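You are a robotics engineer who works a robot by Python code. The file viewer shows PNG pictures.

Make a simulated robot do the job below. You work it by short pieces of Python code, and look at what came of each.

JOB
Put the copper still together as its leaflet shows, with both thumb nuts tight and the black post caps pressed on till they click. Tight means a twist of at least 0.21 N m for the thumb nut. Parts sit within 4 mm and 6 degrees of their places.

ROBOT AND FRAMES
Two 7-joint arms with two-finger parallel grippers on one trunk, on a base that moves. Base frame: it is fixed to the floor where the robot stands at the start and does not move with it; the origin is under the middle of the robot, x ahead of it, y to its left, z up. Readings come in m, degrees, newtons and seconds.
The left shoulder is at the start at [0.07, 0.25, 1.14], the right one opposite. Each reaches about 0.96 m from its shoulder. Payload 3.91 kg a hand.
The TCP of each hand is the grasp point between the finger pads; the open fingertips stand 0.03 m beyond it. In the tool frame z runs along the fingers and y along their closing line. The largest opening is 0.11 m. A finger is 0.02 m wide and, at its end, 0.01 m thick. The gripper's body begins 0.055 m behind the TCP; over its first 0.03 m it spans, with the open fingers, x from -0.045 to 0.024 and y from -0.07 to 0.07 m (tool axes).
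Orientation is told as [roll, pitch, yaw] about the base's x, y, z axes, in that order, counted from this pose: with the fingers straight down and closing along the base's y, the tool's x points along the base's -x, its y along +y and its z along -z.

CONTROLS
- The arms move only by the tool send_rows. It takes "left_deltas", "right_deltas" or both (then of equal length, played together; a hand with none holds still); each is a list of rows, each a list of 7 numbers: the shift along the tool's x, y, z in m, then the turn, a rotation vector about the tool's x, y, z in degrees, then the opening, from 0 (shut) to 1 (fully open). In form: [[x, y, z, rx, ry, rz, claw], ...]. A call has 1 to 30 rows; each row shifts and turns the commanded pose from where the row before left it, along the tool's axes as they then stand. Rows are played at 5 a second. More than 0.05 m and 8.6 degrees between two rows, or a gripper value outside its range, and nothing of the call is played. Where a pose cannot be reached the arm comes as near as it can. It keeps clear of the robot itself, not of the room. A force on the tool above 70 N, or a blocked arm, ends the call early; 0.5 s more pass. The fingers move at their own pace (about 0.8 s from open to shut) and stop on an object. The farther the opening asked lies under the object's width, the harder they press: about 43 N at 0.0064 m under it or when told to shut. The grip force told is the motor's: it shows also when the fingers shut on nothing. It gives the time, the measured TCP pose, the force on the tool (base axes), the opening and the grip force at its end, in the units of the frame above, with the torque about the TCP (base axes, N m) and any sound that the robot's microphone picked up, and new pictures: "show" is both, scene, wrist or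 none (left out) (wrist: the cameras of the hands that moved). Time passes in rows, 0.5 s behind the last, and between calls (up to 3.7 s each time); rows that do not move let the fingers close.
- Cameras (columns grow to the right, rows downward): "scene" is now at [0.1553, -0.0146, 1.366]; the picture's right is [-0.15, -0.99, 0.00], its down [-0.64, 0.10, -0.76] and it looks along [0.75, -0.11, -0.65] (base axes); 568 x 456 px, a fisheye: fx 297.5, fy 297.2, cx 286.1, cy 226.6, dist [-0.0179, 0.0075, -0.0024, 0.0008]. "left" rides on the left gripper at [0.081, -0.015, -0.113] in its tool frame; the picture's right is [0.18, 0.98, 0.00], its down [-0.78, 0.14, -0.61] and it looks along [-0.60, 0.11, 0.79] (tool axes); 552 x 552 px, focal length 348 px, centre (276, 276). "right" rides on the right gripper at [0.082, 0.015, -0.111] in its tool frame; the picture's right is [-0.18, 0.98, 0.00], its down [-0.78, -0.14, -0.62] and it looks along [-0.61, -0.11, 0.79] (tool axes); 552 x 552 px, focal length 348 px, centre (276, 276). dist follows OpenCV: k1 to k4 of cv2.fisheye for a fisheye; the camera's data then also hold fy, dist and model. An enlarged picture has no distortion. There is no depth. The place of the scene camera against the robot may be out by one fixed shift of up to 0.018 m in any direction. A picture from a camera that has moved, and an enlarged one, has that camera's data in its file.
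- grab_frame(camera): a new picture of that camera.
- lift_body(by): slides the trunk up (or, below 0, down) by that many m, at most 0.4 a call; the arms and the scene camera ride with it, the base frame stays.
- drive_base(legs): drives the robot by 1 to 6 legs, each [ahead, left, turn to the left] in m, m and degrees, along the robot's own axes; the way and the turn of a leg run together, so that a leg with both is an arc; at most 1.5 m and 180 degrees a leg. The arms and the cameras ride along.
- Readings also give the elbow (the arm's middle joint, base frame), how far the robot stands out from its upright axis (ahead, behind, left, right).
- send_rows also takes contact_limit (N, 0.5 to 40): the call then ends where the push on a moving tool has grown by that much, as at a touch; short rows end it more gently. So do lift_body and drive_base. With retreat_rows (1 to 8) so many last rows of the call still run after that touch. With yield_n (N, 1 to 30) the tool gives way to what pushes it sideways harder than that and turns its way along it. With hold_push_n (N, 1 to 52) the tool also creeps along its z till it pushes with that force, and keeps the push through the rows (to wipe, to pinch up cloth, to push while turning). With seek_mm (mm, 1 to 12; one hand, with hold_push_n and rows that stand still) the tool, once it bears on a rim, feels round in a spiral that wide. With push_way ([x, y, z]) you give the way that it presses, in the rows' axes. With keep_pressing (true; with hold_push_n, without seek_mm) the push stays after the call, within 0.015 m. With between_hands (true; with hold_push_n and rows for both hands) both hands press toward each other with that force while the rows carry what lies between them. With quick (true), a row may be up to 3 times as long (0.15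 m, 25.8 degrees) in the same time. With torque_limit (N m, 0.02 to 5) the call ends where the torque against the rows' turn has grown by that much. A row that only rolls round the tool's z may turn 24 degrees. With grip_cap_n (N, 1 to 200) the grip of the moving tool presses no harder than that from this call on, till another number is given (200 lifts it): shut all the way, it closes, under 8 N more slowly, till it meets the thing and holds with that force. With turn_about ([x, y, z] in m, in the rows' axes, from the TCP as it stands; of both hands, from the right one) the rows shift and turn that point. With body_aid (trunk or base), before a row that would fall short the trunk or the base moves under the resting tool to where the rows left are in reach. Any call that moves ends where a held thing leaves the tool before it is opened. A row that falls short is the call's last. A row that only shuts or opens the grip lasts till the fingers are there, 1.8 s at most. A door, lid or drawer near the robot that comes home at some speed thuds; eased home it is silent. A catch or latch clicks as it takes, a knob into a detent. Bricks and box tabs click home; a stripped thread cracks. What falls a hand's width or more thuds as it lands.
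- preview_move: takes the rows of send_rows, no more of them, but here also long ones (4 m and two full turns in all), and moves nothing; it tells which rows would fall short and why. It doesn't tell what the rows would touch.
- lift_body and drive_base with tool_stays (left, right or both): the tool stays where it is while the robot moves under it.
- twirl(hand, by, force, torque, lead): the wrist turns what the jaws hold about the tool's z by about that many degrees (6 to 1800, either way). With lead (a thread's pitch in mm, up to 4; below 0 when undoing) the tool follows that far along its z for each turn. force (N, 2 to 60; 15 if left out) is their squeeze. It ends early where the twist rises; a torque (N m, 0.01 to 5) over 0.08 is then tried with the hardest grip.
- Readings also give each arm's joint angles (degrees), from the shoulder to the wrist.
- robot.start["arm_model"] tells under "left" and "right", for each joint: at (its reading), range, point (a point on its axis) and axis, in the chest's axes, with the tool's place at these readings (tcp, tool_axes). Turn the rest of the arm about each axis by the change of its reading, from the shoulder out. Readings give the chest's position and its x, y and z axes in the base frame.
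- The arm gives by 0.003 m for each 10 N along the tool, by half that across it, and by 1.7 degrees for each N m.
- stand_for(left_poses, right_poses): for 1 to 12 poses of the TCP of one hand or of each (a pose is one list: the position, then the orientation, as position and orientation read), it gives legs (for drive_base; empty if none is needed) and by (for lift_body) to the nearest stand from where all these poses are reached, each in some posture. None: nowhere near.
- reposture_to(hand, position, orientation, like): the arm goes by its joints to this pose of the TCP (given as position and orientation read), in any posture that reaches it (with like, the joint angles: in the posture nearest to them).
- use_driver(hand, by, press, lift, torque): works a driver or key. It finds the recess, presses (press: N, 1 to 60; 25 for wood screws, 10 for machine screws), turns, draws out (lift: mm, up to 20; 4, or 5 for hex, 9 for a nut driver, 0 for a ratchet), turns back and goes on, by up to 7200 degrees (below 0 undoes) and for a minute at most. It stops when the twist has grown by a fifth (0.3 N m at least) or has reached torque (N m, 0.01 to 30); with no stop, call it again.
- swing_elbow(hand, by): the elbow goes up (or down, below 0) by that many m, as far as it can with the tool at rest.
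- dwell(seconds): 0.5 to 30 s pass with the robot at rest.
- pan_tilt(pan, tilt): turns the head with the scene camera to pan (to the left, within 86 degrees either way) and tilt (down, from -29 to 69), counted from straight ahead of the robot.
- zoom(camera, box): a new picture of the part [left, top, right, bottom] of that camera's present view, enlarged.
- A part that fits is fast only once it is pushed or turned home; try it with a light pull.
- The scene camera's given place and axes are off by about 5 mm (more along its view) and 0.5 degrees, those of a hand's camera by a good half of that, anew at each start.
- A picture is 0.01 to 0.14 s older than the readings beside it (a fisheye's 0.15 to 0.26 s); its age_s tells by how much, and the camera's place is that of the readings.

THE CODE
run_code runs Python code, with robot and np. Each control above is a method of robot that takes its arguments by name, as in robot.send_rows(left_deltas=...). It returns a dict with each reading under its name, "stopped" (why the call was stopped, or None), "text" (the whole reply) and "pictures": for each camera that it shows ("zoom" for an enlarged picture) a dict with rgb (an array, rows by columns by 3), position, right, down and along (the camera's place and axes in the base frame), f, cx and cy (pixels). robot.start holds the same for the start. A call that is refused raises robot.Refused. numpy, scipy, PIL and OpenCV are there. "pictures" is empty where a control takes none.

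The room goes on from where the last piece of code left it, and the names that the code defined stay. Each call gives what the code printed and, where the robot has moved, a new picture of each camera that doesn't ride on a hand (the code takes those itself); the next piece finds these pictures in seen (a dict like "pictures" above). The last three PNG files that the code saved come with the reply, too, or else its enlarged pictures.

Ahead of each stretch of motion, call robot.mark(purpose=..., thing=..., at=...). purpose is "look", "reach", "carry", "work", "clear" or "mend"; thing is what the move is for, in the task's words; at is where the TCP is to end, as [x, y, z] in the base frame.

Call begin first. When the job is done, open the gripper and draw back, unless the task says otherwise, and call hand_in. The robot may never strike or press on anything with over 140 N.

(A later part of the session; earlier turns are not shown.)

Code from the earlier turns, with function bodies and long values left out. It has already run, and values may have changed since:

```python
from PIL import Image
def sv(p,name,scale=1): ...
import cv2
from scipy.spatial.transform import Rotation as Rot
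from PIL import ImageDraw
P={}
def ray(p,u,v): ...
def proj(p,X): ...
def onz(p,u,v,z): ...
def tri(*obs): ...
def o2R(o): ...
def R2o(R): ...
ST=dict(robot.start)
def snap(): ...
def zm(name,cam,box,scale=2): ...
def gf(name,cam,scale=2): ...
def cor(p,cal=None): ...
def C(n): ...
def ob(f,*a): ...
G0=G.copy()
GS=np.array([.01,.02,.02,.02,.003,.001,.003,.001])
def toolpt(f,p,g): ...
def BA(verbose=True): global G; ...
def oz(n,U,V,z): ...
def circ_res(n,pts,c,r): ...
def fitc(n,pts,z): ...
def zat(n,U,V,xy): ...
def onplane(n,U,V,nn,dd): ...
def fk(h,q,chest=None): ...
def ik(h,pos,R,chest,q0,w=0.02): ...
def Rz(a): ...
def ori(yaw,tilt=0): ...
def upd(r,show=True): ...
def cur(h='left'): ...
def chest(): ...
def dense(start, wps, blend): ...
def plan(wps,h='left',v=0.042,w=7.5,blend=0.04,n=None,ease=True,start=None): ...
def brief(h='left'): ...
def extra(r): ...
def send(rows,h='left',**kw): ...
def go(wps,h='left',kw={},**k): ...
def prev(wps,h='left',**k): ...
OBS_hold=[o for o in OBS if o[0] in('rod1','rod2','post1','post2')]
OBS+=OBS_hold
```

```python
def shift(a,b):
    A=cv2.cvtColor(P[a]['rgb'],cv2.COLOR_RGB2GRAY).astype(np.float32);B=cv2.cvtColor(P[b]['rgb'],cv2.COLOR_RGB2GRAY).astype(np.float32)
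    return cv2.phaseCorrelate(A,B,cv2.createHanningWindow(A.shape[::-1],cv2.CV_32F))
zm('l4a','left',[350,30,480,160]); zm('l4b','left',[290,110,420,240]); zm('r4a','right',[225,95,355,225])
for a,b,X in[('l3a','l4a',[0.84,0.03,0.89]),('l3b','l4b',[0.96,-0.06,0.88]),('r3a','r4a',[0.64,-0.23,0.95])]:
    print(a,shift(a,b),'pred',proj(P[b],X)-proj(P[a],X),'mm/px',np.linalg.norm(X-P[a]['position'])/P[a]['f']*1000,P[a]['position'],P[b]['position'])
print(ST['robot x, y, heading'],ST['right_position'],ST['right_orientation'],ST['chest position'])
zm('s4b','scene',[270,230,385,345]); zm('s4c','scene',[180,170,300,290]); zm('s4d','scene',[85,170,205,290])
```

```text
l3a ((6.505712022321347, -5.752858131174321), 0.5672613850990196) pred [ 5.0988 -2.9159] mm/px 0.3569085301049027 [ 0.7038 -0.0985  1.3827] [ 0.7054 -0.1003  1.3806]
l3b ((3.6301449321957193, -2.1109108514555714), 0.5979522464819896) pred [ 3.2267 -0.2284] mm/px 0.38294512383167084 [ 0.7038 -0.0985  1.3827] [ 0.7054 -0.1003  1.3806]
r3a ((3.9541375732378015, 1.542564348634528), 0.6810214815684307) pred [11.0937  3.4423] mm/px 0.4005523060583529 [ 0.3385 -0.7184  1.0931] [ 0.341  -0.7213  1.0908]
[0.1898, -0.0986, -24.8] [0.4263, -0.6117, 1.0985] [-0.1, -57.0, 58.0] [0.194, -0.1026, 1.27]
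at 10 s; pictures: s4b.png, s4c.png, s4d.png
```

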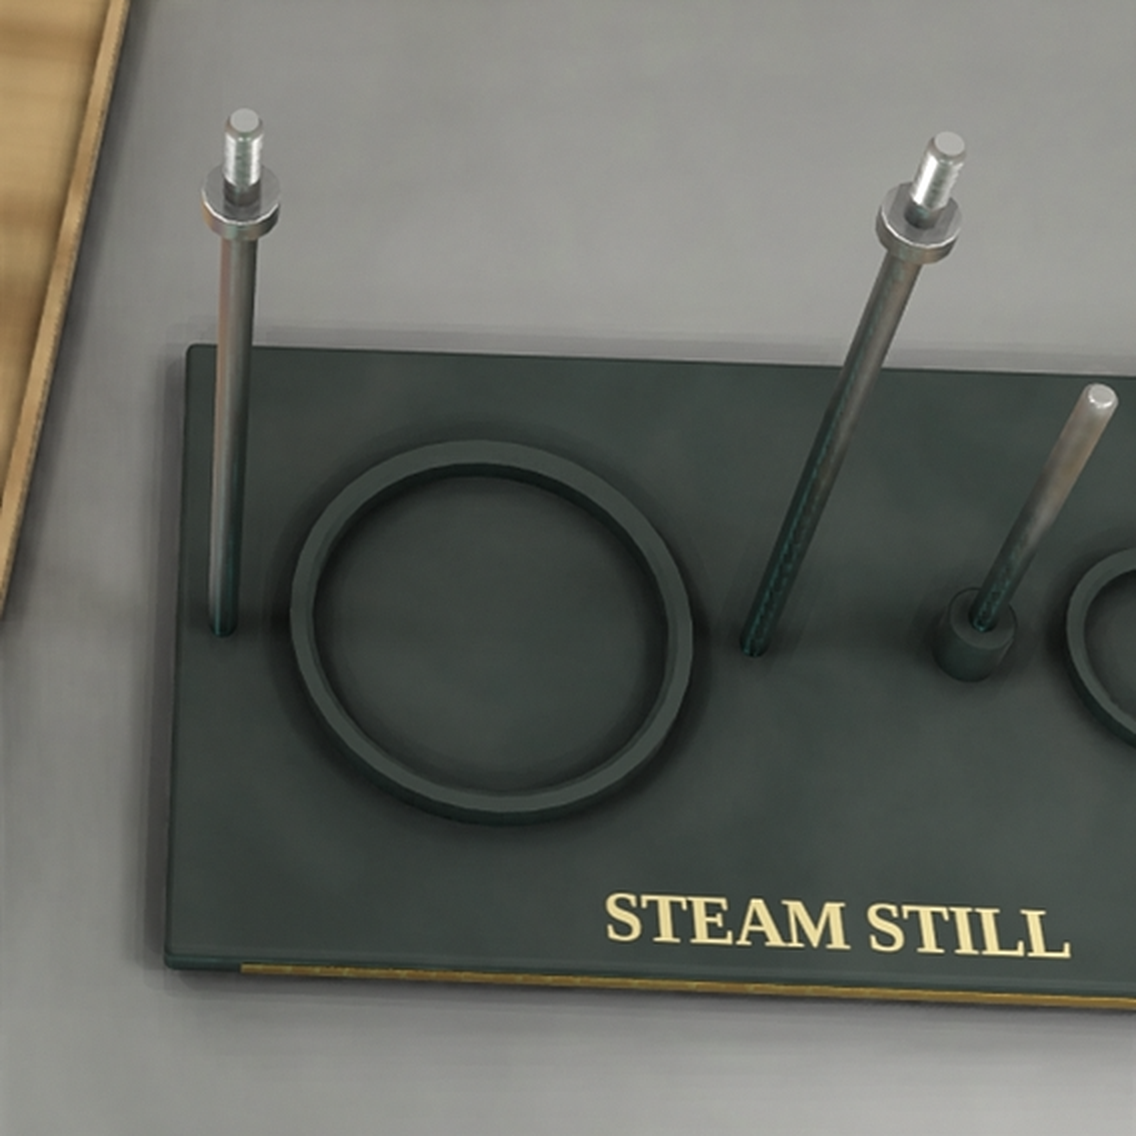

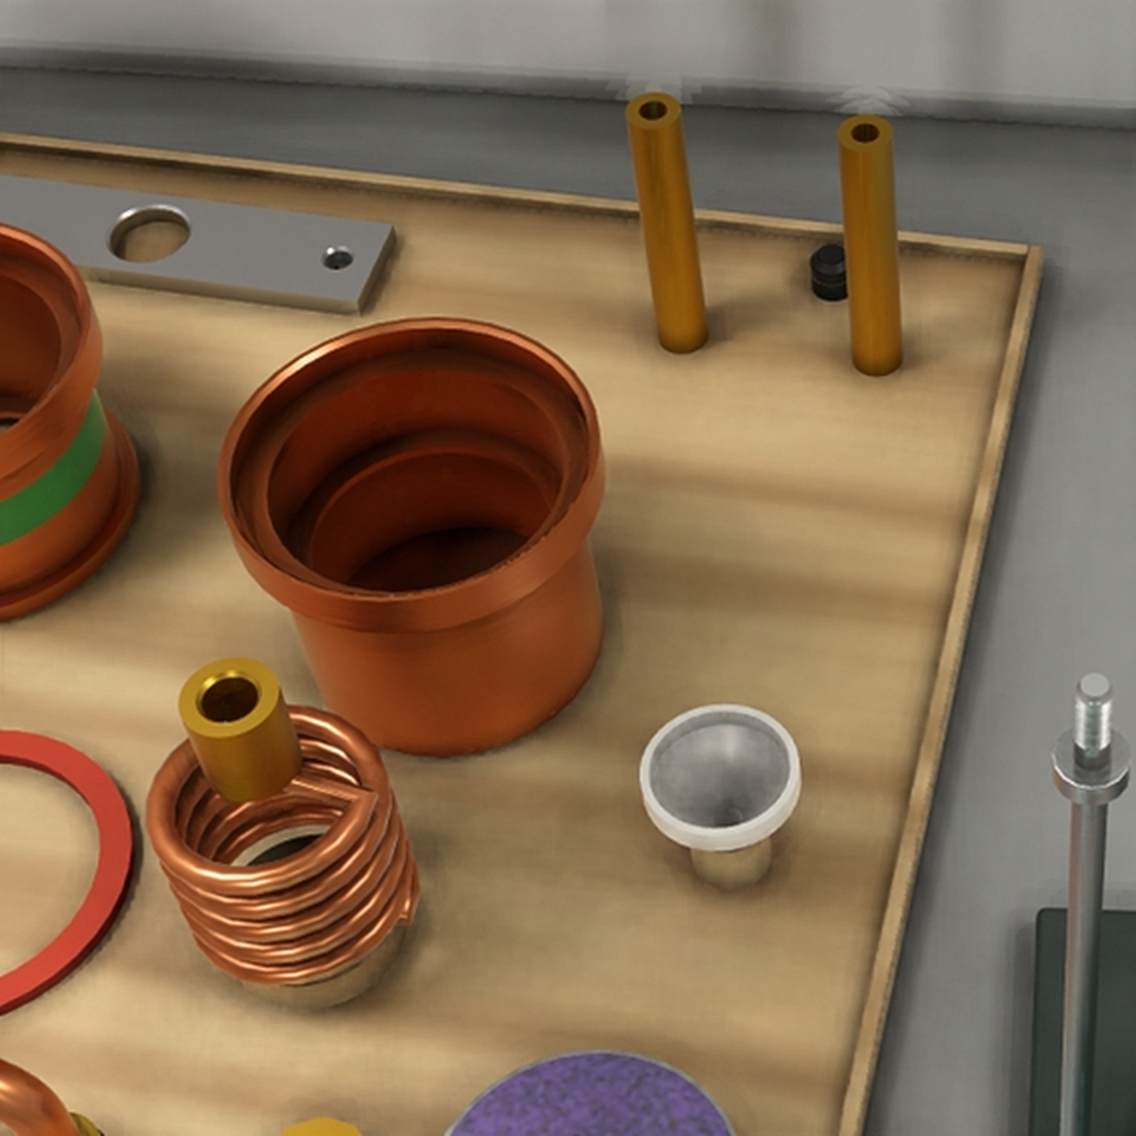

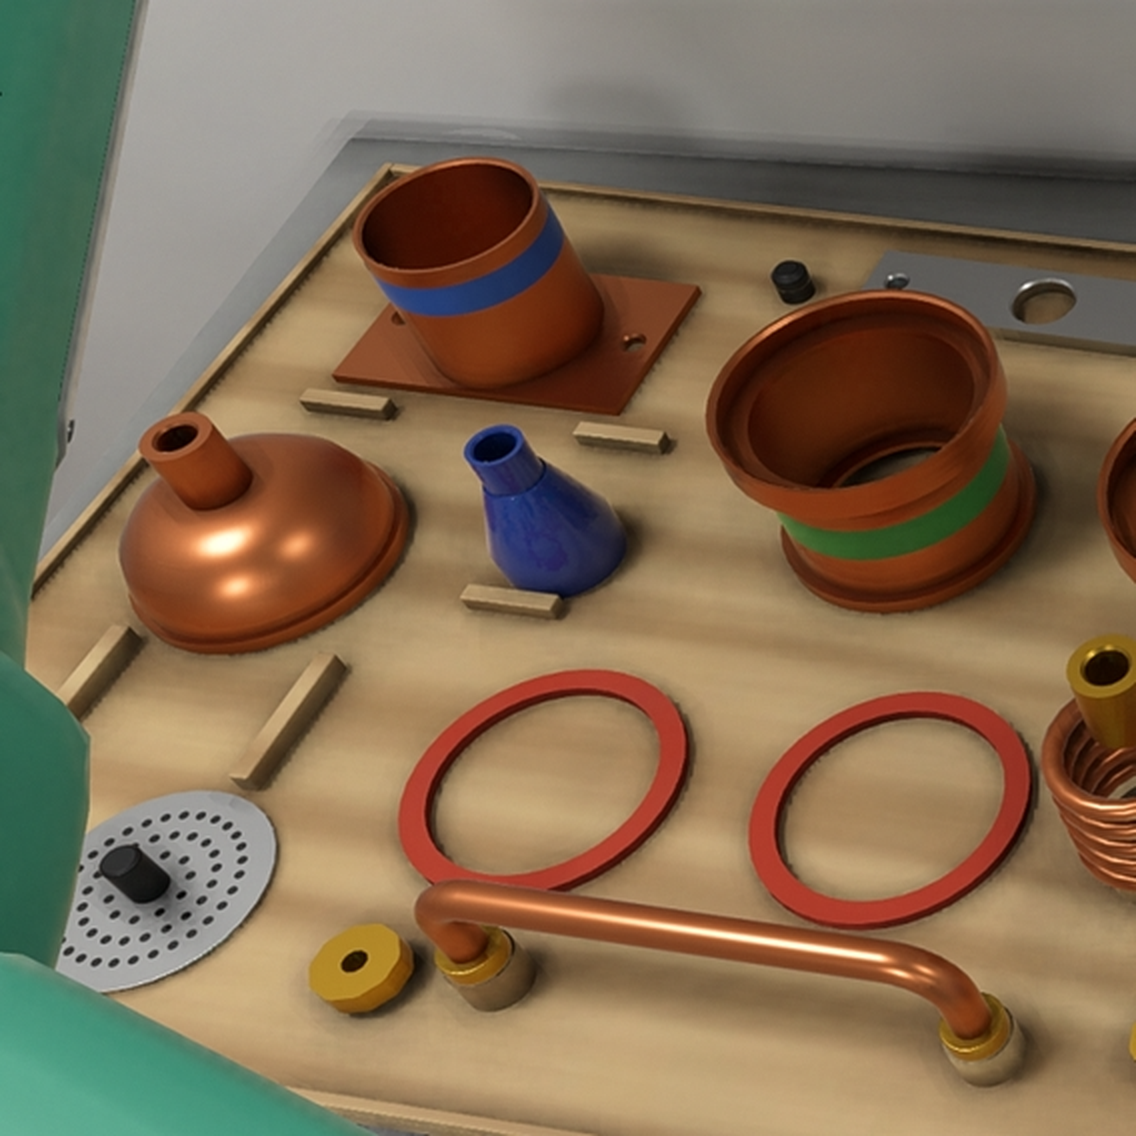

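```python
import scipy.sparse as sps
from scipy.sparse.linalg import spsolve
def Mof(p):
    M=np.stack([p['right'],p['down'],p['along']],1).astype(float); u,s,vt=np.linalg.svd(M); return u@vt
def stopid(n):
    if n in STOP: return STOP[n]
    return P[n]['stop']
STOP={n:(int(n[1]) if n[1].isdigit() else 0) for n in P}
for n in P: P[n]['stop']=STOP[n]; P[n]['head']=(0.1 if STOP[n]<3 else -24.8)
MOUNT={}
for h in('left','right'):
    L=[(p['st'][h][1].T@Mof(p),p['st'][h][1].T@(p['position']-p['st'][h][0])) for n,p in P.items() if p['cam']==h]
    MOUNT[h]=(Rot.from_matrix([l[0] for l in L]).mean().as_matrix(),np.mean([l[1] for l in L],0)); print(MOUNT[h],np.std([l[1] for l in L],0))
def stamp(p,cam):
    p['cam']=cam; p['st']=snap(); p['stop']=int(ST['clock']*10); p['head']=ST['robot x, y, heading'][2]
def zm(name,cam,box,scale=2):
    p=robot.zoom(camera=cam,box=[float(b) for b in box])['pictures']['zoom']; stamp(p,cam); P[name]=p; sv(p,name+'.png',scale); return p
def gf(name,cam,scale=2):
    p=robot.grab_frame(camera=cam)['pictures'][cam]; stamp(p,cam); P[name]=p; sv(p,name+'.png',scale); return p
V={};PRI={}
def par(n,v=0.,s=None):
    if n not in V:
        V[n]=float(v)
        if s: PRI[n]=(float(v),s)
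    return n
def par6(k,s1,s2): return [par((k,i),0,s1 if i<3 else np.radians(s2)) for i in range(6)]
def rv(v):
    t=np.sqrt(v@v); K=np.array([[0,-v[2],v[1]],[v[2],0,-v[0]],[-v[1],v[0],0]])
    return np.eye(3)+K+K@K/2 if t<1e-4 else np.eye(3)+np.sin(t)/t*K+(1-np.cos(t))/t**2*K@K
def g(names): return np.array([V[n] for n in names])
def odo(p): return [par(('odo',i),0,[.003,.003,.004][i]) for i in range(3)] if p['stop']<3 else []
def noisek(p,who): return par6(('n',who,p['stop']),0.0008 if p['stop']!=3 else 0.002,0.08)
def toolpose(p,h):
    if p['cam']==h:
        R=p.setdefault('M',Mof(p))@MOUNT[h][0].T; t=p['position']-R@MOUNT[h][1]
    else: t,R,_=p['st'][h]
    n=g(noisek(p,h)); t=t+n[:3]; R=rv(n[3:])@R
    if p['stop']<3: o=g(odo(p)); Q=rv(np.array([0,0,o[2]])); t=Q@t+[o[0],o[1],0]; R=Q@R
    return t,R
def camdeps(p): return par6(('cal',p['cam']),0.004 if p['cam']=='scene' else 0.003,0.4 if p['cam']=='scene' else 0.3)+noisek(p,p['cam'])+odo(p)+([par(('shift',i),0,0.01) for i in range(3)] if p['cam']=='scene' else [])
def campose(p):
    camdeps(p); c=g([(('cal',p['cam']),i) for i in range(6)])
    if p['cam']=='scene':
        n=g(noisek(p,'scene')); M=rv(n[3:])@p.setdefault('M',Mof(p)); t=p['position']+n[:3]+rv(np.array([0,0,np.radians(p['head'])]))@g([('shift',i) for i in range(3)])
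        if p['stop']<3: o=g(odo(p)); Q=rv(np.array([0,0,o[2]])); t=Q@t+[o[0],o[1],0]; M=Q@M
    else:
        t,R=toolpose(p,p['cam']); M=R@MOUNT[p['cam']][0]; t=t+R@MOUNT[p['cam']][1]
    return t+M@c[:3],M@rv(c[3:])
def C(n):
    q=dict(P[n]); t,M=campose(P[n]); q['position']=t; q['right'],q['down'],q['along']=M.T; return q
FE={}   # feature -> param names (x,y,z[,r])
def feat(n,X=None,xy=None,z=None,r=None):
    if n not in FE:
        xy=xy or n; FE[n]=[par(xy+'.x',X[0]),par(xy+'.y',X[1]),par(z or n+'.z',X[2])]+([par(r or n+'.r',X[3])] if len(X)>3 else [])
    return FE[n]
def F(n): return g(FE[n])
GN=[par(('G',i),G0[i],GS[i]) for i in range(8)]
CO=[]
def oc(f,pic,pts): CO.append((f,pic,np.array(pts,float)))
def blocks():
    B=[]
    for pn in sorted({o[1] for o in OBS}|{o[1] for o in CO}):
        p=P[pn]; ob_=[o for o in OBS if o[1]==pn and (not isinstance(o[0],str) or o[0] in FE)]; co_=[o for o in CO if o[1]==pn]
        deps=camdeps(p)
        for o in ob_: deps=deps+(FE[o[0]] if isinstance(o[0],str) else GN+noisek(p,o[0][0]))
        for o in co_: deps=deps+FE[o[0]]
        def fn(p=p,ob_=ob_,co_=co_,det=False):
            t,M=campose(p); r=[]; f=p['f']; out=[]
            for o in ob_:
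                ft=o[0]
                if isinstance(ft,str): X=g(FE[ft][:3])
                else:
                    tt,R=toolpose(p,ft[0]); gg=g(GN); op=p['st'][ft[0]][2]
                    X=tt+R@(np.array([gg[0],[-gg[3],-gg[2],gg[2],gg[3]][ft[2]],gg[1]]) if ft[1]=='scr' else np.array([gg[7]+gg[4]*ft[2],(op/2+gg[5])*ft[3],gg[6]]))
                d=(X-t)@M; e=np.array([f*d[0]/d[2]+p['cx']-o[2]/2,f*d[1]/d[2]+p['cy']-o[3]/2]); mm=d[2]/f
                r+=list(e/np.hypot(0.7,0.0002/mm)); out.append((o,e*mm*1000))
            for o in co_:
                c=g(FE[o[0]]); D=np.c_[(o[2][:,0]/2-p['cx'])/f,(o[2][:,1]/2-p['cy'])/f,np.ones(len(o[2]))]@M.T
                s=(c[2]-t[2])/D[:,2]; X=t+D*s[:,None]; u=X[:,:2]-c[:2]; rr=np.linalg.norm(u,axis=1); u=u/rr[:,None]
                Dn=D/np.linalg.norm(D,axis=1)[:,None]; k=1/np.sqrt(1+((u*Dn[:,:2]).sum(1)/Dn[:,2])**2); e=(rr-c[3])*k
                r+=list(e/np.hypot(1.0*s/f,0.0002)); out.append(((o[0],o[1]),e*1000))
            return out if det else np.array(r)
        if ob_ or co_: B.append((list(dict.fromkeys(deps)),fn))
    return B
def BA(show=(),it=5,thr=0.9):
    B=blocks(); names=list(dict.fromkeys([d for b in B for d in b[0]])); ix={n:i for i,n in enumerate(names)}; N=len(names)
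    for k in range(it):
        H=np.zeros((N,N)); gr=np.zeros(N); cost=0
        for deps,fn in B:
            r=fn(); J=np.zeros((len(r),len(deps)))
            for j,d in enumerate(deps):
                V[d]+=1e-6; J[:,j]=(fn()-r)/1e-6; V[d]-=1e-6
            w=1/np.maximum(1,np.abs(r)/2); I=[ix[d] for d in deps]; H[np.ix_(I,I)]+=J.T@(J*w[:,None]); gr[I]+=J.T@(r*w); cost+=(r*r*w).sum()
        for n,i in ix.items():
            if n in PRI: H[i,i]+=1/PRI[n][1]**2; gr[i]+=(V[n]-PRI[n][0])/PRI[n][1]**2
            else: H[i,i]+=1/0.05**2
        dx=-np.linalg.solve(H,gr)
        for n,i in ix.items(): V[n]+=dx[i]
        if np.abs(dx).max()<2e-5: break
    sd=np.sqrt(np.diag(np.linalg.inv(H))); SD=lambda ns:np.array([sd[ix[n]] if n in ix else np.nan for n in ns])
    print('cost',round(cost,1),'n',sum(len(b[1]()) for b in B),'N',N)
    if 'cal' in show:
        for c in('scene','left','right'):
            ns=[(('cal',c),i) for i in range(6)]; print(c,(g(ns)[:3]*1e3).round(1),np.degrees(g(ns)[3:]).round(2),'+-',(SD(ns)[:3]*1e3).round(1),np.degrees(SD(ns)[3:]).round(2))
        print('shift',g([('shift',i) for i in range(3)]),'odo',g([('odo',i) for i in range(3)]),'G',g(GN))
    for n in FE:
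        if n in show or 'all' in show: print('%-9s'%n,F(n),(SD(FE[n])*1e3).round(1))
    for deps,fn in B:
        for o,e in fn(det=True):
            if np.abs(e).max()>thr: print('  res',o,e.round(1))
def autofeat():
    for n in sorted({o[0] for o in OBS if isinstance(o[0],str)}):
        L=[o for o in OBS if o[0]==n]
        if n not in FE and len({(P[o[1]]['cam'],P[o[1]]['stop']) for o in L})>1: feat(n,tri(*[(C(o[1]),o[2]/2,o[3]/2) for o in L])[0])
ob('rod1','r3a',865,1001,'s4b',245,120,'s4c',1095,685); ob('rod2','r3a',495,1001,'s4b',949,143,'s4a',391,359); ob('post1','r3a',203,371,'r3b',765,1019,'s4b',1101,395,'s4a',494,529); ob('post2','r3b',268,877,'s4a',826,542)
ob('sp1','l3b',654,839,'r3a',73,765,'s4c',653,110); ob('sp2','l3b',254,866,'s4c',865,132); ob('capR','l3b',322,790,'s4c',829,253,'sC',884,414)
ob('yokeC','l3c',492,870,'s4c',148,233,'s4d',1044,301,'r3a',312,560); ob('yokeR','l3c',155,890,'s4c',338,258,'r3a',211,527); ob('yokeL','l3c',836,856,'s4d',897,282)
ob('capL','l3c',1091,831,'s4d',790,269); ob('funnel','r3a',563,329,'s4c',720,770,'l3',639,79); ob('coilS','s4c',229,697,'s4d',1106,666,'sE',280,82,'r3a',912,629)
ob('bknob','r3a',1083,234); ob('domeN','r3a',1036,706,'s4d',176,437); ob('flaskN','s4d',493,446,'r3a',900,668); ob('nutL','s4d',354,961); ob('sknob','s4d',121,859); ob('cupH2','s4d',634,342); ob('stripe','s4b',241,968); ob('label','s4a',619,97)
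autofeat(); BA(['cal','all'])
```

```text
(array([[ 0.1798, -0.7753, -0.6055],
       [ 0.9837,  0.1412,  0.1113],
       [-0.0007, -0.6156,  0.7881]]), array([ 0.0797, -0.0152, -0.1122])) [0.0009 0.0005 0.001 ]
(array([[-0.1773, -0.7753, -0.6062],
       [ 0.9842, -0.1404, -0.1082],
       [-0.0012, -0.6158,  0.7879]]), array([ 0.0823,  0.0138, -0.1117])) [0.0005 0.0004 0.0007]
cost 75.0 n 278 N 185
scene [ 5.4  1.8 -4.4] [-0.24  0.19 -0.02] +- [2.5 3.1 3.1] [0.1  0.08 0.07]
left [-2.5  0.5  2.3] [-0.78 -0.17 -0.38] +- [0.2 1.  1.1] [0.12 0.08 0.07]
right [1.  3.8 2.1] [ 0.14 -0.02  0.21] +- [0.3 1.  1.1] [0.1  0.07 0.08]
shift [-0.0049 -0.0032  0.0028] odo [-0.0007  0.001   0.0009] G [ 0.024  -0.0634  0.0254  0.0461  0.0096  0.0011  0.0308  0.0004]
bknob     [ 0.6297 -0.0296  0.867 ] [1.3 1.3 1.2]
capL      [1.0423 0.2833 0.821 ] [2.2 2.2 2.2]
capR      [ 1.0004 -0.084   0.8238] [2.  1.5 1.9]
coilS     [0.734  0.0622 0.9249] [1.4 1.4 1.3]
cupH1     [1.0164 0.4543 0.8176] [7.4 4.6 5.4]
cupH2     [1.0037 0.3469 0.8135] [3.5 2.6 2.9]
domeN     [0.8834 0.4601 0.8826] [2.  2.4 1.9]
flaskN    [0.8807 0.3377 0.8775] [1.9 2.1 1.8]
funnel    [ 0.7583 -0.0592  0.8534] [1.4 1.3 1.2]
label     [ 0.9103 -0.5079  0.8732] [3.3 2.5 2.6]
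leafBR    [ 0.8783 -0.4278  1.1408] [6.5 3.8 2.7]
leafTR    [ 1.0264 -0.4424  1.3996] [11.2  5.5  2.1]
nutL      [0.6849 0.3419 0.823 ] [1.8 1.9 1.8]
nutR      [0.6508 0.048  0.823 ] [1.5 1.4 1.4]
post1     [ 0.633  -0.3584  0.9492] [1.3 1.3 1.1]
post2     [ 0.6266 -0.4703  0.9489] [1.4 1.4 1.2]
rail1     [0.8554 0.3704 0.8141] [3.3 2.5 2.9]
rail2     [0.85   0.3316 0.8127] [3.  2.2 2.7]
rail3     [0.7675 0.4213 0.8158] [2.8 2.6 2.8]
rail4     [0.8258 0.4111 0.8165] [3.3 2.8 3.1]
rod1      [ 0.6448 -0.1577  1.0454] [1.3 1.2 1.2]
rod2      [ 0.6364 -0.3016  1.0454] [1.3 1.3 1.2]
shelfB    [ 0.8578 -0.4797  1.1228] [6.4 4.2 2.8]
shelfT    [ 0.8593 -0.4802  1.1359] [6.  4.  2.5]
sknob     [0.7252 0.4392 0.8275] [2.2 2.5 2.3]
sp1       [ 0.9765 -0.0314  0.9128] [1.7 1.4 1.5]
sp2       [ 0.9646 -0.1004  0.9129] [1.8 1.4 1.7]
stripe    [ 0.5543 -0.1597  0.8076] [1.4 1.3 1.1]
yokeC     [1.0232 0.164  0.8163] [2.  1.8 1.9]
yokeL     [1.0377 0.2348 0.8163] [2.5 2.3 2.9]
yokeR     [1.0105 0.094  0.8156] [1.9 1.7 1.8]
  res ('bknob', 'r2', 329, 203) [0.4 1.8]
  res (('right', 'tip', -1, -1), 'sH', 885, 718) [ 0.4 -1.3]
  res ('leafTR', 'sI', 894, 329) [0.9 0.2]
at 10 s; pictures: none, as the robot has not moved
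```

```python
MOUNT['left']=(MOUNT['left'][0],np.array([0.081,-0.015,-0.113])); MOUNT['right']=(MOUNT['right'][0],np.array([0.082,0.015,-0.111]))
def draw(n,circles=(),pts=(),out=None,rot=False,crop=None,scale=2):
    q=C(n); im=Image.fromarray(q['rgb']); im=im.resize((im.width*scale,im.height*scale),Image.LANCZOS); d=ImageDraw.Draw(im)
    a=np.linspace(0,2*np.pi,73)[:-1]
    for c in circles:
        c=F(c) if isinstance(c,str) else c
        X=np.c_[c[0]+c[3]*np.cos(a),c[1]+c[3]*np.sin(a),np.full(len(a),c[2])] if np.ndim(c)==1 else c
        for u,v in scale*proj(q,X): d.ellipse([u-1.3,v-1.3,u+1.3,v+1.3],fill=(0,255,255))
    for X in pts:
        X=F(X)[:3] if isinstance(X,str) else X; u,v=scale*proj(q,X); d.line([u-7,v,u+7,v],fill=(255,0,255)); d.line([u,v-7,u,v+7],fill=(255,0,255))
    if rot: im=im.rotate(180)
    im.save(out or n+'.png')
def zat_(n,U,V_,f): return zat(n,U,V_,F(f))
feat('bigO',[0.641,-0.23,0.82,0.054],xy='big',z='bigz'); feat('bigI',[0.641,-0.23,0.82,0.048],xy='big',z='bigz')
oc('bigO','s4b',[(290,615),(480,440),(692,630),(510,811),(350,487),(632,497),(350,748),(640,757)]); oc('bigI','s4b',[(313,615),(480,464),(669,630),(510,793)])
oc('bigO','s2b',[(188,765),(370,612),(588,790),(410,934)]); oc('bigI','s2b',[(210,765),(370,633),(565,790),(410,917)])
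oc('bigO','r1a',[(484,180),(230,283),(100,22),(400,258)]); oc('bigI','r1a',[(454,180),(200,268)])
feat('smlO',[0.63,-0.414,0.818,0.029],xy='sml',z='smlz'); feat('smlI',[0.63,-0.414,0.818,0.024],xy='sml',z='smlz')
oc('smlO','r3b',[(211,95),(410,236),(605,95),(270,197),(545,195)]); oc('smlI','r3b',[(244,85),(410,204),(570,90)])
oc('smlO','s4a',[(470,688),(535,631),(627,712),(565,773)]); oc('smlI','s4a',[(484,688),(535,645),(613,712),(563,761)])
oc('smlO','s1b',[(470,645),(560,581),(701,680),(610,738)]); oc('smlI','s1b',[(489,648),(563,597),(682,678),(608,724)])
feat('boilO',[0.841,0.031,0.898,0.055],xy='boil'); feat('boilBore',[0.841,0.031,0.888,0.0425],xy='boil',r='bore.r',z='boilL.z'); feat('boilSock',[0.841,0.031,0.888,0.052],xy='boil',z='boilL.z'); feat('boilLedge',[0.841,0.031,0.858,0.036],xy='boil',z='boilS.z'); feat('boilLedgeO',[0.841,0.031,0.858,0.0425],xy='boil',z='boilS.z',r='bore.r'); feat('boilBot',[0.841,0.031,0.808,0.045],xy='boil',z='board')
oc('boilO','l3a',[(879,450),(400,970),(790,763),(770,207),(103,660),(560,141),(180,882),(250,293)])
oc('boilO','s4c',[(220,485),(440,317),(604,455),(390,602),(290,365),(555,360)])
oc('boilO','r3a',[(351,650),(719,593),(600,571),(410,674)])
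oc('boilO','sC',[(264,555),(700,520),(520,416),(460,660),(340,455),(640,445)])
oc('boilBore','l3a',[(763,480),(540,232),(400,871),(680,733),(168,620),(700,298)]); oc('boilSock','l3a',[(826,450),(400,928),(560,169),(720,760)])
oc('boilBore','s4c',[(266,495),(440,367),(560,465)])
oc('boilLedge','l3a',[(653,460),(360,777),(570,675),(470,261)]); oc('boilLedgeO','l3a',[(698,450),(360,822),(620,680)]); oc('boilLedge','s4c',[(440,449),(312,550)])
oc('boilBot','l3a',[(58,495),(205,220),(370,145),(90,372)]); oc('boilBot','s4c',[(440,756),(603,625),(555,712)]); oc('boilBot','sC',[(690,795),(530,907),(620,882),(670,840)])
feat('colO',[0.9,0.197,0.888,0.055],xy='col'); feat('colBot',[0.9,0.197,0.808,0.051],xy='col',z='board'); feat('colBore',[0.9,0.197,0.878,0.0425],xy='col',r='bore.r')
oc('colO','l3c',[(840,654),(615,420),(720,180),(1050,590),(680,600)]); oc('colO','s4d',[(707,415),(890,291),(1004,375),(810,490),(780,318)]); oc('colO','sB',[(144,428),(400,292),(275,508),(250,322),(500,315)]); oc('colO','s2c',[(789,395),(985,271),(1110,360),(900,470)])
oc('colBore','l3c',[(840,567),(657,400),(1030,495),(760,160)]); oc('colBot','l3c',[(440,320),(530,65),(480,440)]); oc('colBot','s4d',[(885,612),(1036,500),(985,578)]); oc('colBot','sB',[(385,723),(300,708),(520,680)])
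feat('rod1b',[*F('rod1')[:2],0.812],xy='rod1',z='plate'); feat('rod2b',[*F('rod2')[:2],0.812],xy='rod2',z='plate')
ob('rod1b','s4b',222,624,'s1a',149,1053,'s2b',122,807); ob('rod2b','s4b',754,645,'s1a',738,1015,'s2b',642,770,'r3b',841,352)
BA(['cal','rod1','rod2','post1','post2','rod1b']+[n for n in FE if n.startswith(('big','sml','boil','col'))])
for k in sorted({n[0] for n in V if isinstance(n,tuple) and isinstance(n[0],tuple) and n[0][0]=='n'}): x=g([(k,i) for i in range(6)]); print(k,(x[:3]*1e3).round(1),np.degrees(x[3:]).round(2))
for uv in [(450,552),(700,521),(1000,484)]: print('shelf low edge',oz('l3',*uv,1.121))
for uv in [(450,571),(700,543),(1000,508)]: print('shelf top edge',oz('l3',*uv,1.137))
zm('r4b','right',[240,200,370,330])
p=C('s1d'); t,R,_=p['st']['right']; wc=t-0.19*R[:,2]; print('wrist px',2*proj(p,wc),'mm/px',(wc-p['position'])@p['along']/p['f']*500)
```

```text
cost 235.0 n 431 N 213
scene [ 6.   2.7 -5.7] [-0.17  0.21 -0.  ] +- [2.5 3.  3.1] [0.08 0.07 0.06]
left [-2.9  0.8  2.8] [-0.83 -0.14 -0.38] +- [0.2 1.  1.1] [0.09 0.07 0.07]
right [-0.6  4.   0.6] [0.09 0.06 0.21] +- [0.2 1.  1.1] [0.08 0.07 0.07]
shift [-0.0042 -0.0026  0.003 ] odo [-0.0009  0.001   0.0012] G [ 0.0245 -0.064   0.0254  0.0461  0.0096  0.0012  0.0303  0.0008]
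post1     [ 0.6337 -0.3593  0.9489] [1.2 1.2 1.1]
post2     [ 0.6272 -0.4715  0.9486] [1.3 1.3 1.1]
rod1      [ 0.6456 -0.1582  1.0453] [1.2 1.2 1.1]
rod2      [ 0.6371 -0.3025  1.0453] [1.2 1.2 1.1]
bigO      [ 0.6408 -0.2302  0.8242  0.0537] [1.3 1.2 1.1 0.2]
bigI      [ 0.6408 -0.2302  0.8242  0.048 ] [1.3 1.2 1.1 0.2]
smlO      [ 0.6306 -0.4156  0.8199  0.0303] [1.3 1.3 1.2 0.2]
smlI      [ 0.6306 -0.4156  0.8199  0.0249] [1.3 1.3 1.2 0.2]
boilO     [0.8431 0.0328 0.8984 0.056 ] [1.4 1.4 1.3 0.2]
boilBore  [0.8431 0.0328 0.8892 0.0439] [1.4 1.4 1.4 0.2]
boilSock  [0.8431 0.0328 0.8892 0.0521] [1.4 1.4 1.4 0.3]
boilLedge [0.8431 0.0328 0.8594 0.0368] [1.4 1.4 1.5 0.2]
boilLedgeO [0.8431 0.0328 0.8594 0.0439] [1.4 1.4 1.5 0.2]
boilBot   [0.8431 0.0328 0.8097 0.0468] [1.4 1.4 1.4 0.3]
colO      [0.9012 0.1982 0.8888 0.0554] [1.6 1.7 1.4 0.2]
colBot    [0.9012 0.1982 0.8097 0.0523] [1.6 1.7 1.4 0.4]
colBore   [0.9012 0.1982 0.8773 0.0439] [1.6 1.7 1.5 0.2]
rod1b     [ 0.6456 -0.1582  0.8139] [1.2 1.2 1.2]
  res ('boilO', 'l3a') [-0.  -0.3  1.9 -0.1 -0.2 -0.1  0.5  0.3]
  res ('bigI', 'r1a') [ 0.7 -1.6]
  res ('bknob', 'r2', 329, 203) [0.4 1.8]
  res ('boilO', 'r3a') [-0.9 -0.   0.1  0.4]
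  res ('smlI', 'r3b') [ 0.3 -1.  -0. ]
  res ('colO', 's2c') [-0.  -0.1  2.4  0.4]
  res ('bigO', 's4b') [ 0.3  0.8  0.4 -0.4 -0.1  2.1  0.  -0.8]
  res ('boilO', 's4c') [-0.6  0.2  1.4  0.1 -0.7 -1.6]
  res ('boilBore', 's4c') [ 0.1 -0.1 -1. ]
  res ('colO', 's4d') [ 0.2 -0.5  3.  -0.7  0.4]
  res ('colO', 'sB') [ 0.5  0.1 -0.1  0.5 -1.3]
  res ('colBot', 'sB') [ 0.4 -1.5 -0.2]
  res (('right', 'tip', -1, -1), 'sH', 885, 718) [ 0.3 -1.3]
  res ('leafTR', 'sI', 894, 329) [0.9 0.2]
('n', 'left', 0) [ 0.3 -0.8 -0.2] [-0.08 -0.02  0.01]
('n', 'left', 3) [-1.4  2.8  0.1] [ 0.08 -0.02 -0.01]
('n', 'right', 0) [-0.2  0.8 -0.1] [0.02 0.01 0.02]
('n', 'right', 1) [ 0.  -0.6 -0.1] [0.01 0.02 0.03]
('n', 'right', 2) [0.2 0.4 0.7] [ 0.07 -0.03  0.  ]
('n', 'right', 3) [ 0.2  0.1 -1.8] [-0.03 -0.   -0.05]
('n', 'scene', 0) [ 0.3 -0.  -0.2] [-0.01  0.01  0.01]
('n', 'scene', 1) [-0.4  0.4 -0.4] [-0.   -0.01 -0.01]
('n', 'scene', 2) [-0.4  0.   0.7] [ 0.03  0.   -0.01]
('n', 'scene', 4) [ 0.2 -0.5 -0.2] [-0.02  0.01  0.01]
shelf low edge [ 0.895  -0.2003  1.121 ]
shelf low edge [ 0.9057 -0.0816  1.121 ]
shelf low edge [0.9177 0.0496 1.121 ]
shelf top edge [ 0.8939 -0.1978  1.137 ]
shelf top edge [ 0.9054 -0.0841  1.137 ]
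shelf top edge [0.9175 0.0422 1.137 ]
wrist px [958.1623 291.6167] mm/px 0.27352130877672526
at 10 s; pictures: r4b.png
```

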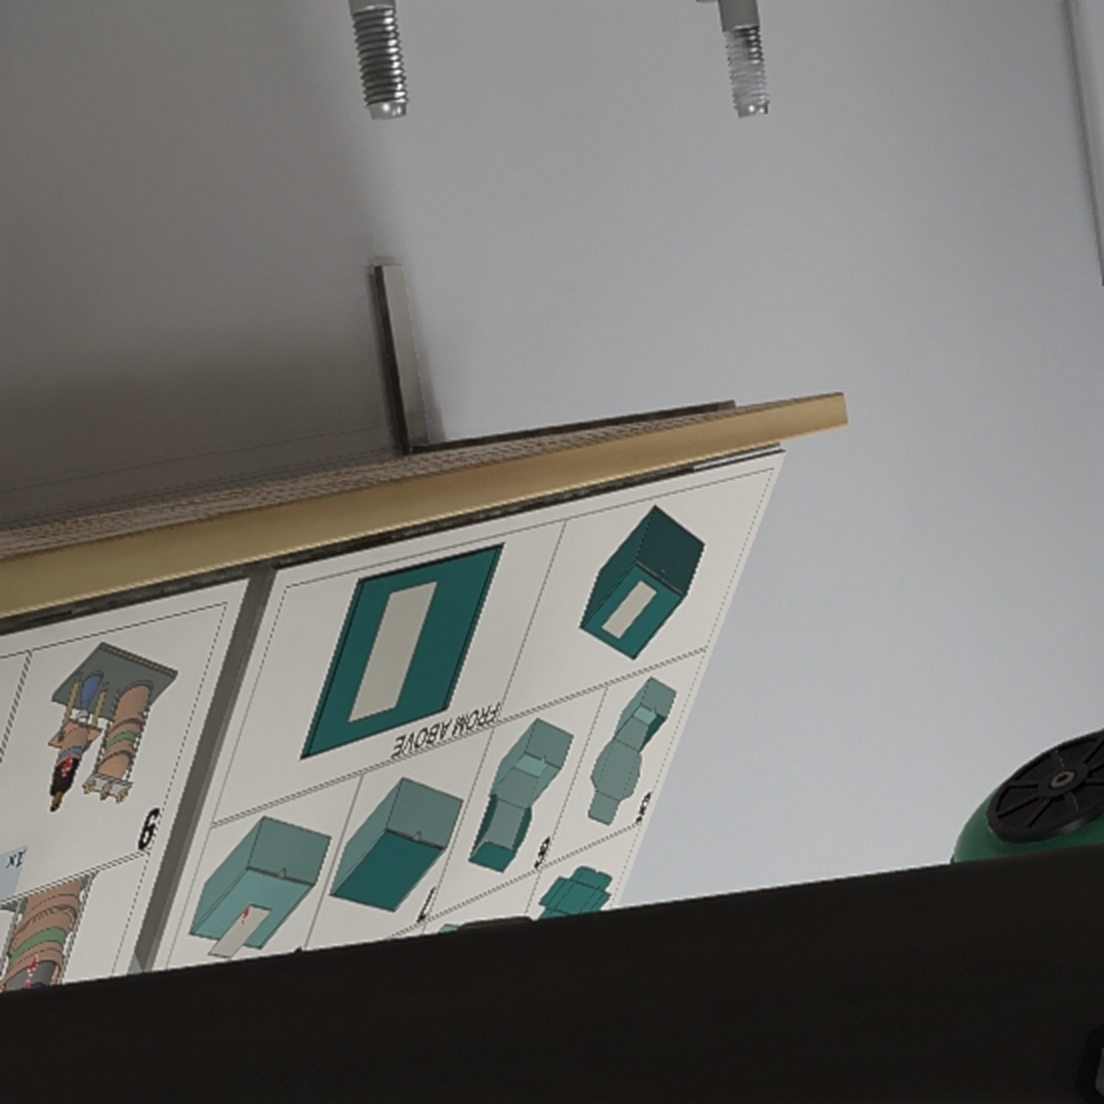

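```python
def boxpts(x,y,z,n=4): 
    G_=np.array(np.meshgrid(np.linspace(*x,n),np.linspace(*y,n*2),np.linspace(*z,n))).reshape(3,-1).T; return G_
def handpts(op):
    h=op/2; D={}
    D['finger']=np.vstack([boxpts((-.01,.01),(s*h,s*(h+.011)),(.005,.03),3) for s in(1,-1)]+[boxpts((-.011,.011),(s*h,s*(h+.018)),(-.055,.005),4) for s in(1,-1)])
    D['body']=np.vstack([boxpts((-.025,.025),(-.062,.062),(-.105,-.055),7),boxpts((-.046,-.024),(-.018,.018),(-.09,-.055),3)])
    a=np.linspace(0,6.28,24); D['ring']=np.vstack([np.c_[.044*np.cos(a),.044*np.sin(a),np.full(24,z)] for z in(-.105,-.125,-.15)]+[boxpts((.04,.08),(-.024,-.004),(-.14,-.12),3)])
    return D
CYL={}  # name:(x,y,r,z0,z1)
def sd_cyl(X,c):
    a=np.hypot(X[:,0]-c[0],X[:,1]-c[1])-c[2]; b=np.maximum(c[3]-X[:,2],X[:,2]-c[4]); return np.minimum(np.maximum(a,b),0)+np.hypot(np.maximum(a,0),np.maximum(b,0))
def sd_all(X):
    u=(X[:,0]-0.9133-0.092*X[:,1])*0.996; D={}
    a=-u; b=np.maximum(1.117-X[:,2],X[:,2]-1.42); D['shelf']=np.minimum(np.maximum(a,b),0)+np.hypot(np.maximum(a,0),np.maximum(b,0))
    D['wall']=0.175-u; D['board']=X[:,2]-0.8097
    for n,c in CYL.items(): D[n]=sd_cyl(X,c)
    return D
def check(poses,held=None,skip=(),top=6,q=None,lim=0.03):
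    q=np.array(q if q is not None else ST['left_joint angles'],float); ch=chest(); best={}; worst=0
    for i,(p,R,op) in enumerate(poses):
        q,e=ik('left',p,R,ch,q,w=0.05); worst=max(worst,e); J=fk('left',q,ch)[2]; wr=p-0.19*R[:,2]
        parts={k:(p+v@R.T,0) for k,v in handpts(op).items()}
        parts['cam']=((p+R@[0.09,-0.017,-0.125])[None],0.027); parts['wrist']=(wr[None],0.055)
        parts['forearm']=(np.linspace(wr,J[3],20),0.048); parts['upper']=(np.linspace(J[3],J[1],15),0.06)
        if held is not None: parts['held']=(p+held@R.T,0)
        for k,(X,r) in parts.items():
            for n,d in sd_all(X).items():
                if n in skip or (k,n) in skip: continue
                m=d.min()-r
                if m<best.get((k,n),(9,))[0]: best[(k,n)]=(m,i)
    print('  clear:',[(k,round(v[0]*1000),v[1]) for k,v in sorted(best.items(),key=lambda kv:kv[1][0])[:top] if v[0]<lim],'ik err %.1f'%worst,'q',q.round(0),'elb',J[3].round(2))
def chk(wps,held=None,skip=(),k={},**kw):
    rows,poses=plan(wps,**k); check(poses,held,skip,**kw); print('  ',len(rows),'rows:',robot.preview_move(left_deltas=rows[:30])['text'])
def cylpts(r,z0,z1,R,off=(0,0,0)):
    a=np.linspace(0,6.283,37); return np.vstack([np.c_[r*np.cos(a),r*np.sin(a),np.full(37,z)]+off for z in np.linspace(z0,z1,8)])@R   # world offsets -> tool frame
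ZB=0.8097
for n in('rod1','rod2'): CYL[n]=(*F(n)[:2],0.004,0.81,1.046); CYL[n+'c']=(*F(n)[:2],0.0085,1.012,1.022)
for n in('post1','post2'): CYL[n]=(*F(n)[:2],0.004,0.81,0.95)
CYL.update(boiler=(*F('boilO')[:2],0.056,ZB,0.899),column=(*F('colO')[:2],0.056,ZB,0.889),coil=(0.734,0.062,0.033,ZB,0.89),coilS=(0.734,0.062,0.012,ZB,0.926),funnel=(0.758,-0.059,0.021,ZB,0.854),basket=(0.63,-0.03,0.042,ZB,0.868),sp1=(*F('sp1')[:2],0.008,ZB,0.914),sp2=(*F('sp2')[:2],0.008,ZB,0.914),flask=(0.881,0.338,0.024,ZB,0.878),dome=(0.883,0.46,0.052,ZB,0.883),cup=(1.012,0.401,0.04,ZB,0.885))
for i,s in enumerate(np.linspace(0,1,12)): CYL['pipe%d'%i]=(0.6837-0.031*s,0.296-0.1816*s,0.011,ZB,0.875)
b=F('boilO'); Rb=ori(-25)
wp=[([0.80,-0.02,1.10],Rb,0.07),([0.815,0.025,0.99],Rb,0.045),([b[0],b[1],0.95],Rb,0.045)]
chk(wp)
robot.mark(purpose='reach',thing='boiler pot',at=[b[0],b[1],0.898])
go(wp); gf('l5','left')
```

```text
clear: [(('wrist', 'shelf'), 18, 10), (('finger', 'boiler'), 21, 10), (('forearm', 'shelf'), 25, 10)] ik err 0.0 q [  66.   66.  -80.  104. -102.   81. -142.] elb [0.66 0.35 1.2 ]
   11 rows: every row is in reach
   >> left joints allow a turn about the tool's z of: [30.0, -310.0]
t 12.6 stop None | left [0.8429, 0.0341, 0.9507] [0.1, 0.2, -24.9] F [0.3, -0.1, 0.0] T [0.01, 0.03, -0.05] op 0.045 gf 0.0 
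   q [75.1, 66.7, -90.7, 105.0, -99.6, 77.7, -140.7] elb [0.6647, 0.3534, 1.2252] chest z 1.2705
   err mm [-0.2  1.3  0.7] deg [0.18 0.14 0.1 ] 11 rows
at 13 s; pictures: scene, l5.png
```

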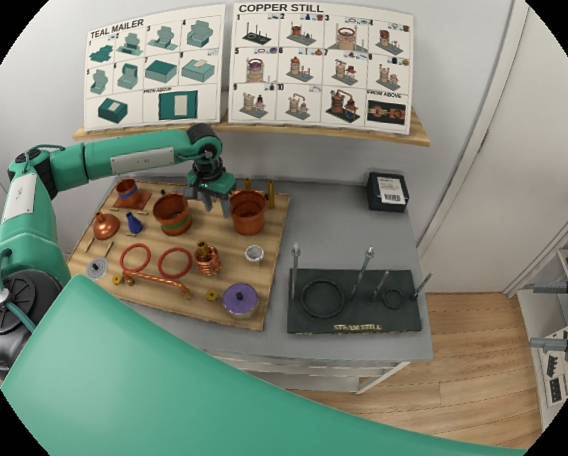

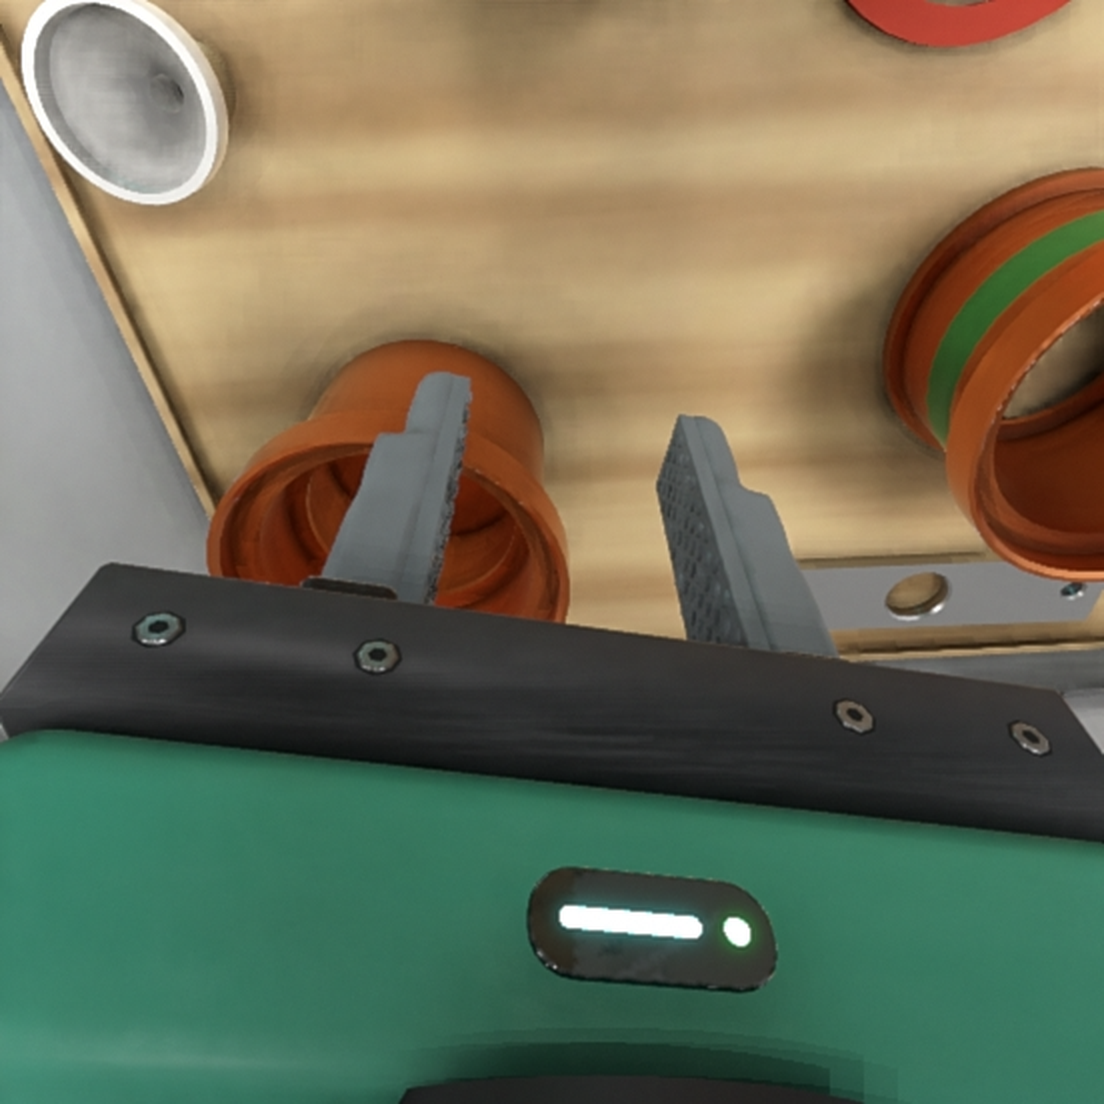

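```python
zm('s5a','scene',[190,160,300,270]); zm('r5a','right',[195,95,345,245]); zm('l5a','left',[90,140,310,360])
```

```text
at 13 s; pictures: s5a.png, r5a.png, l5a.png
```

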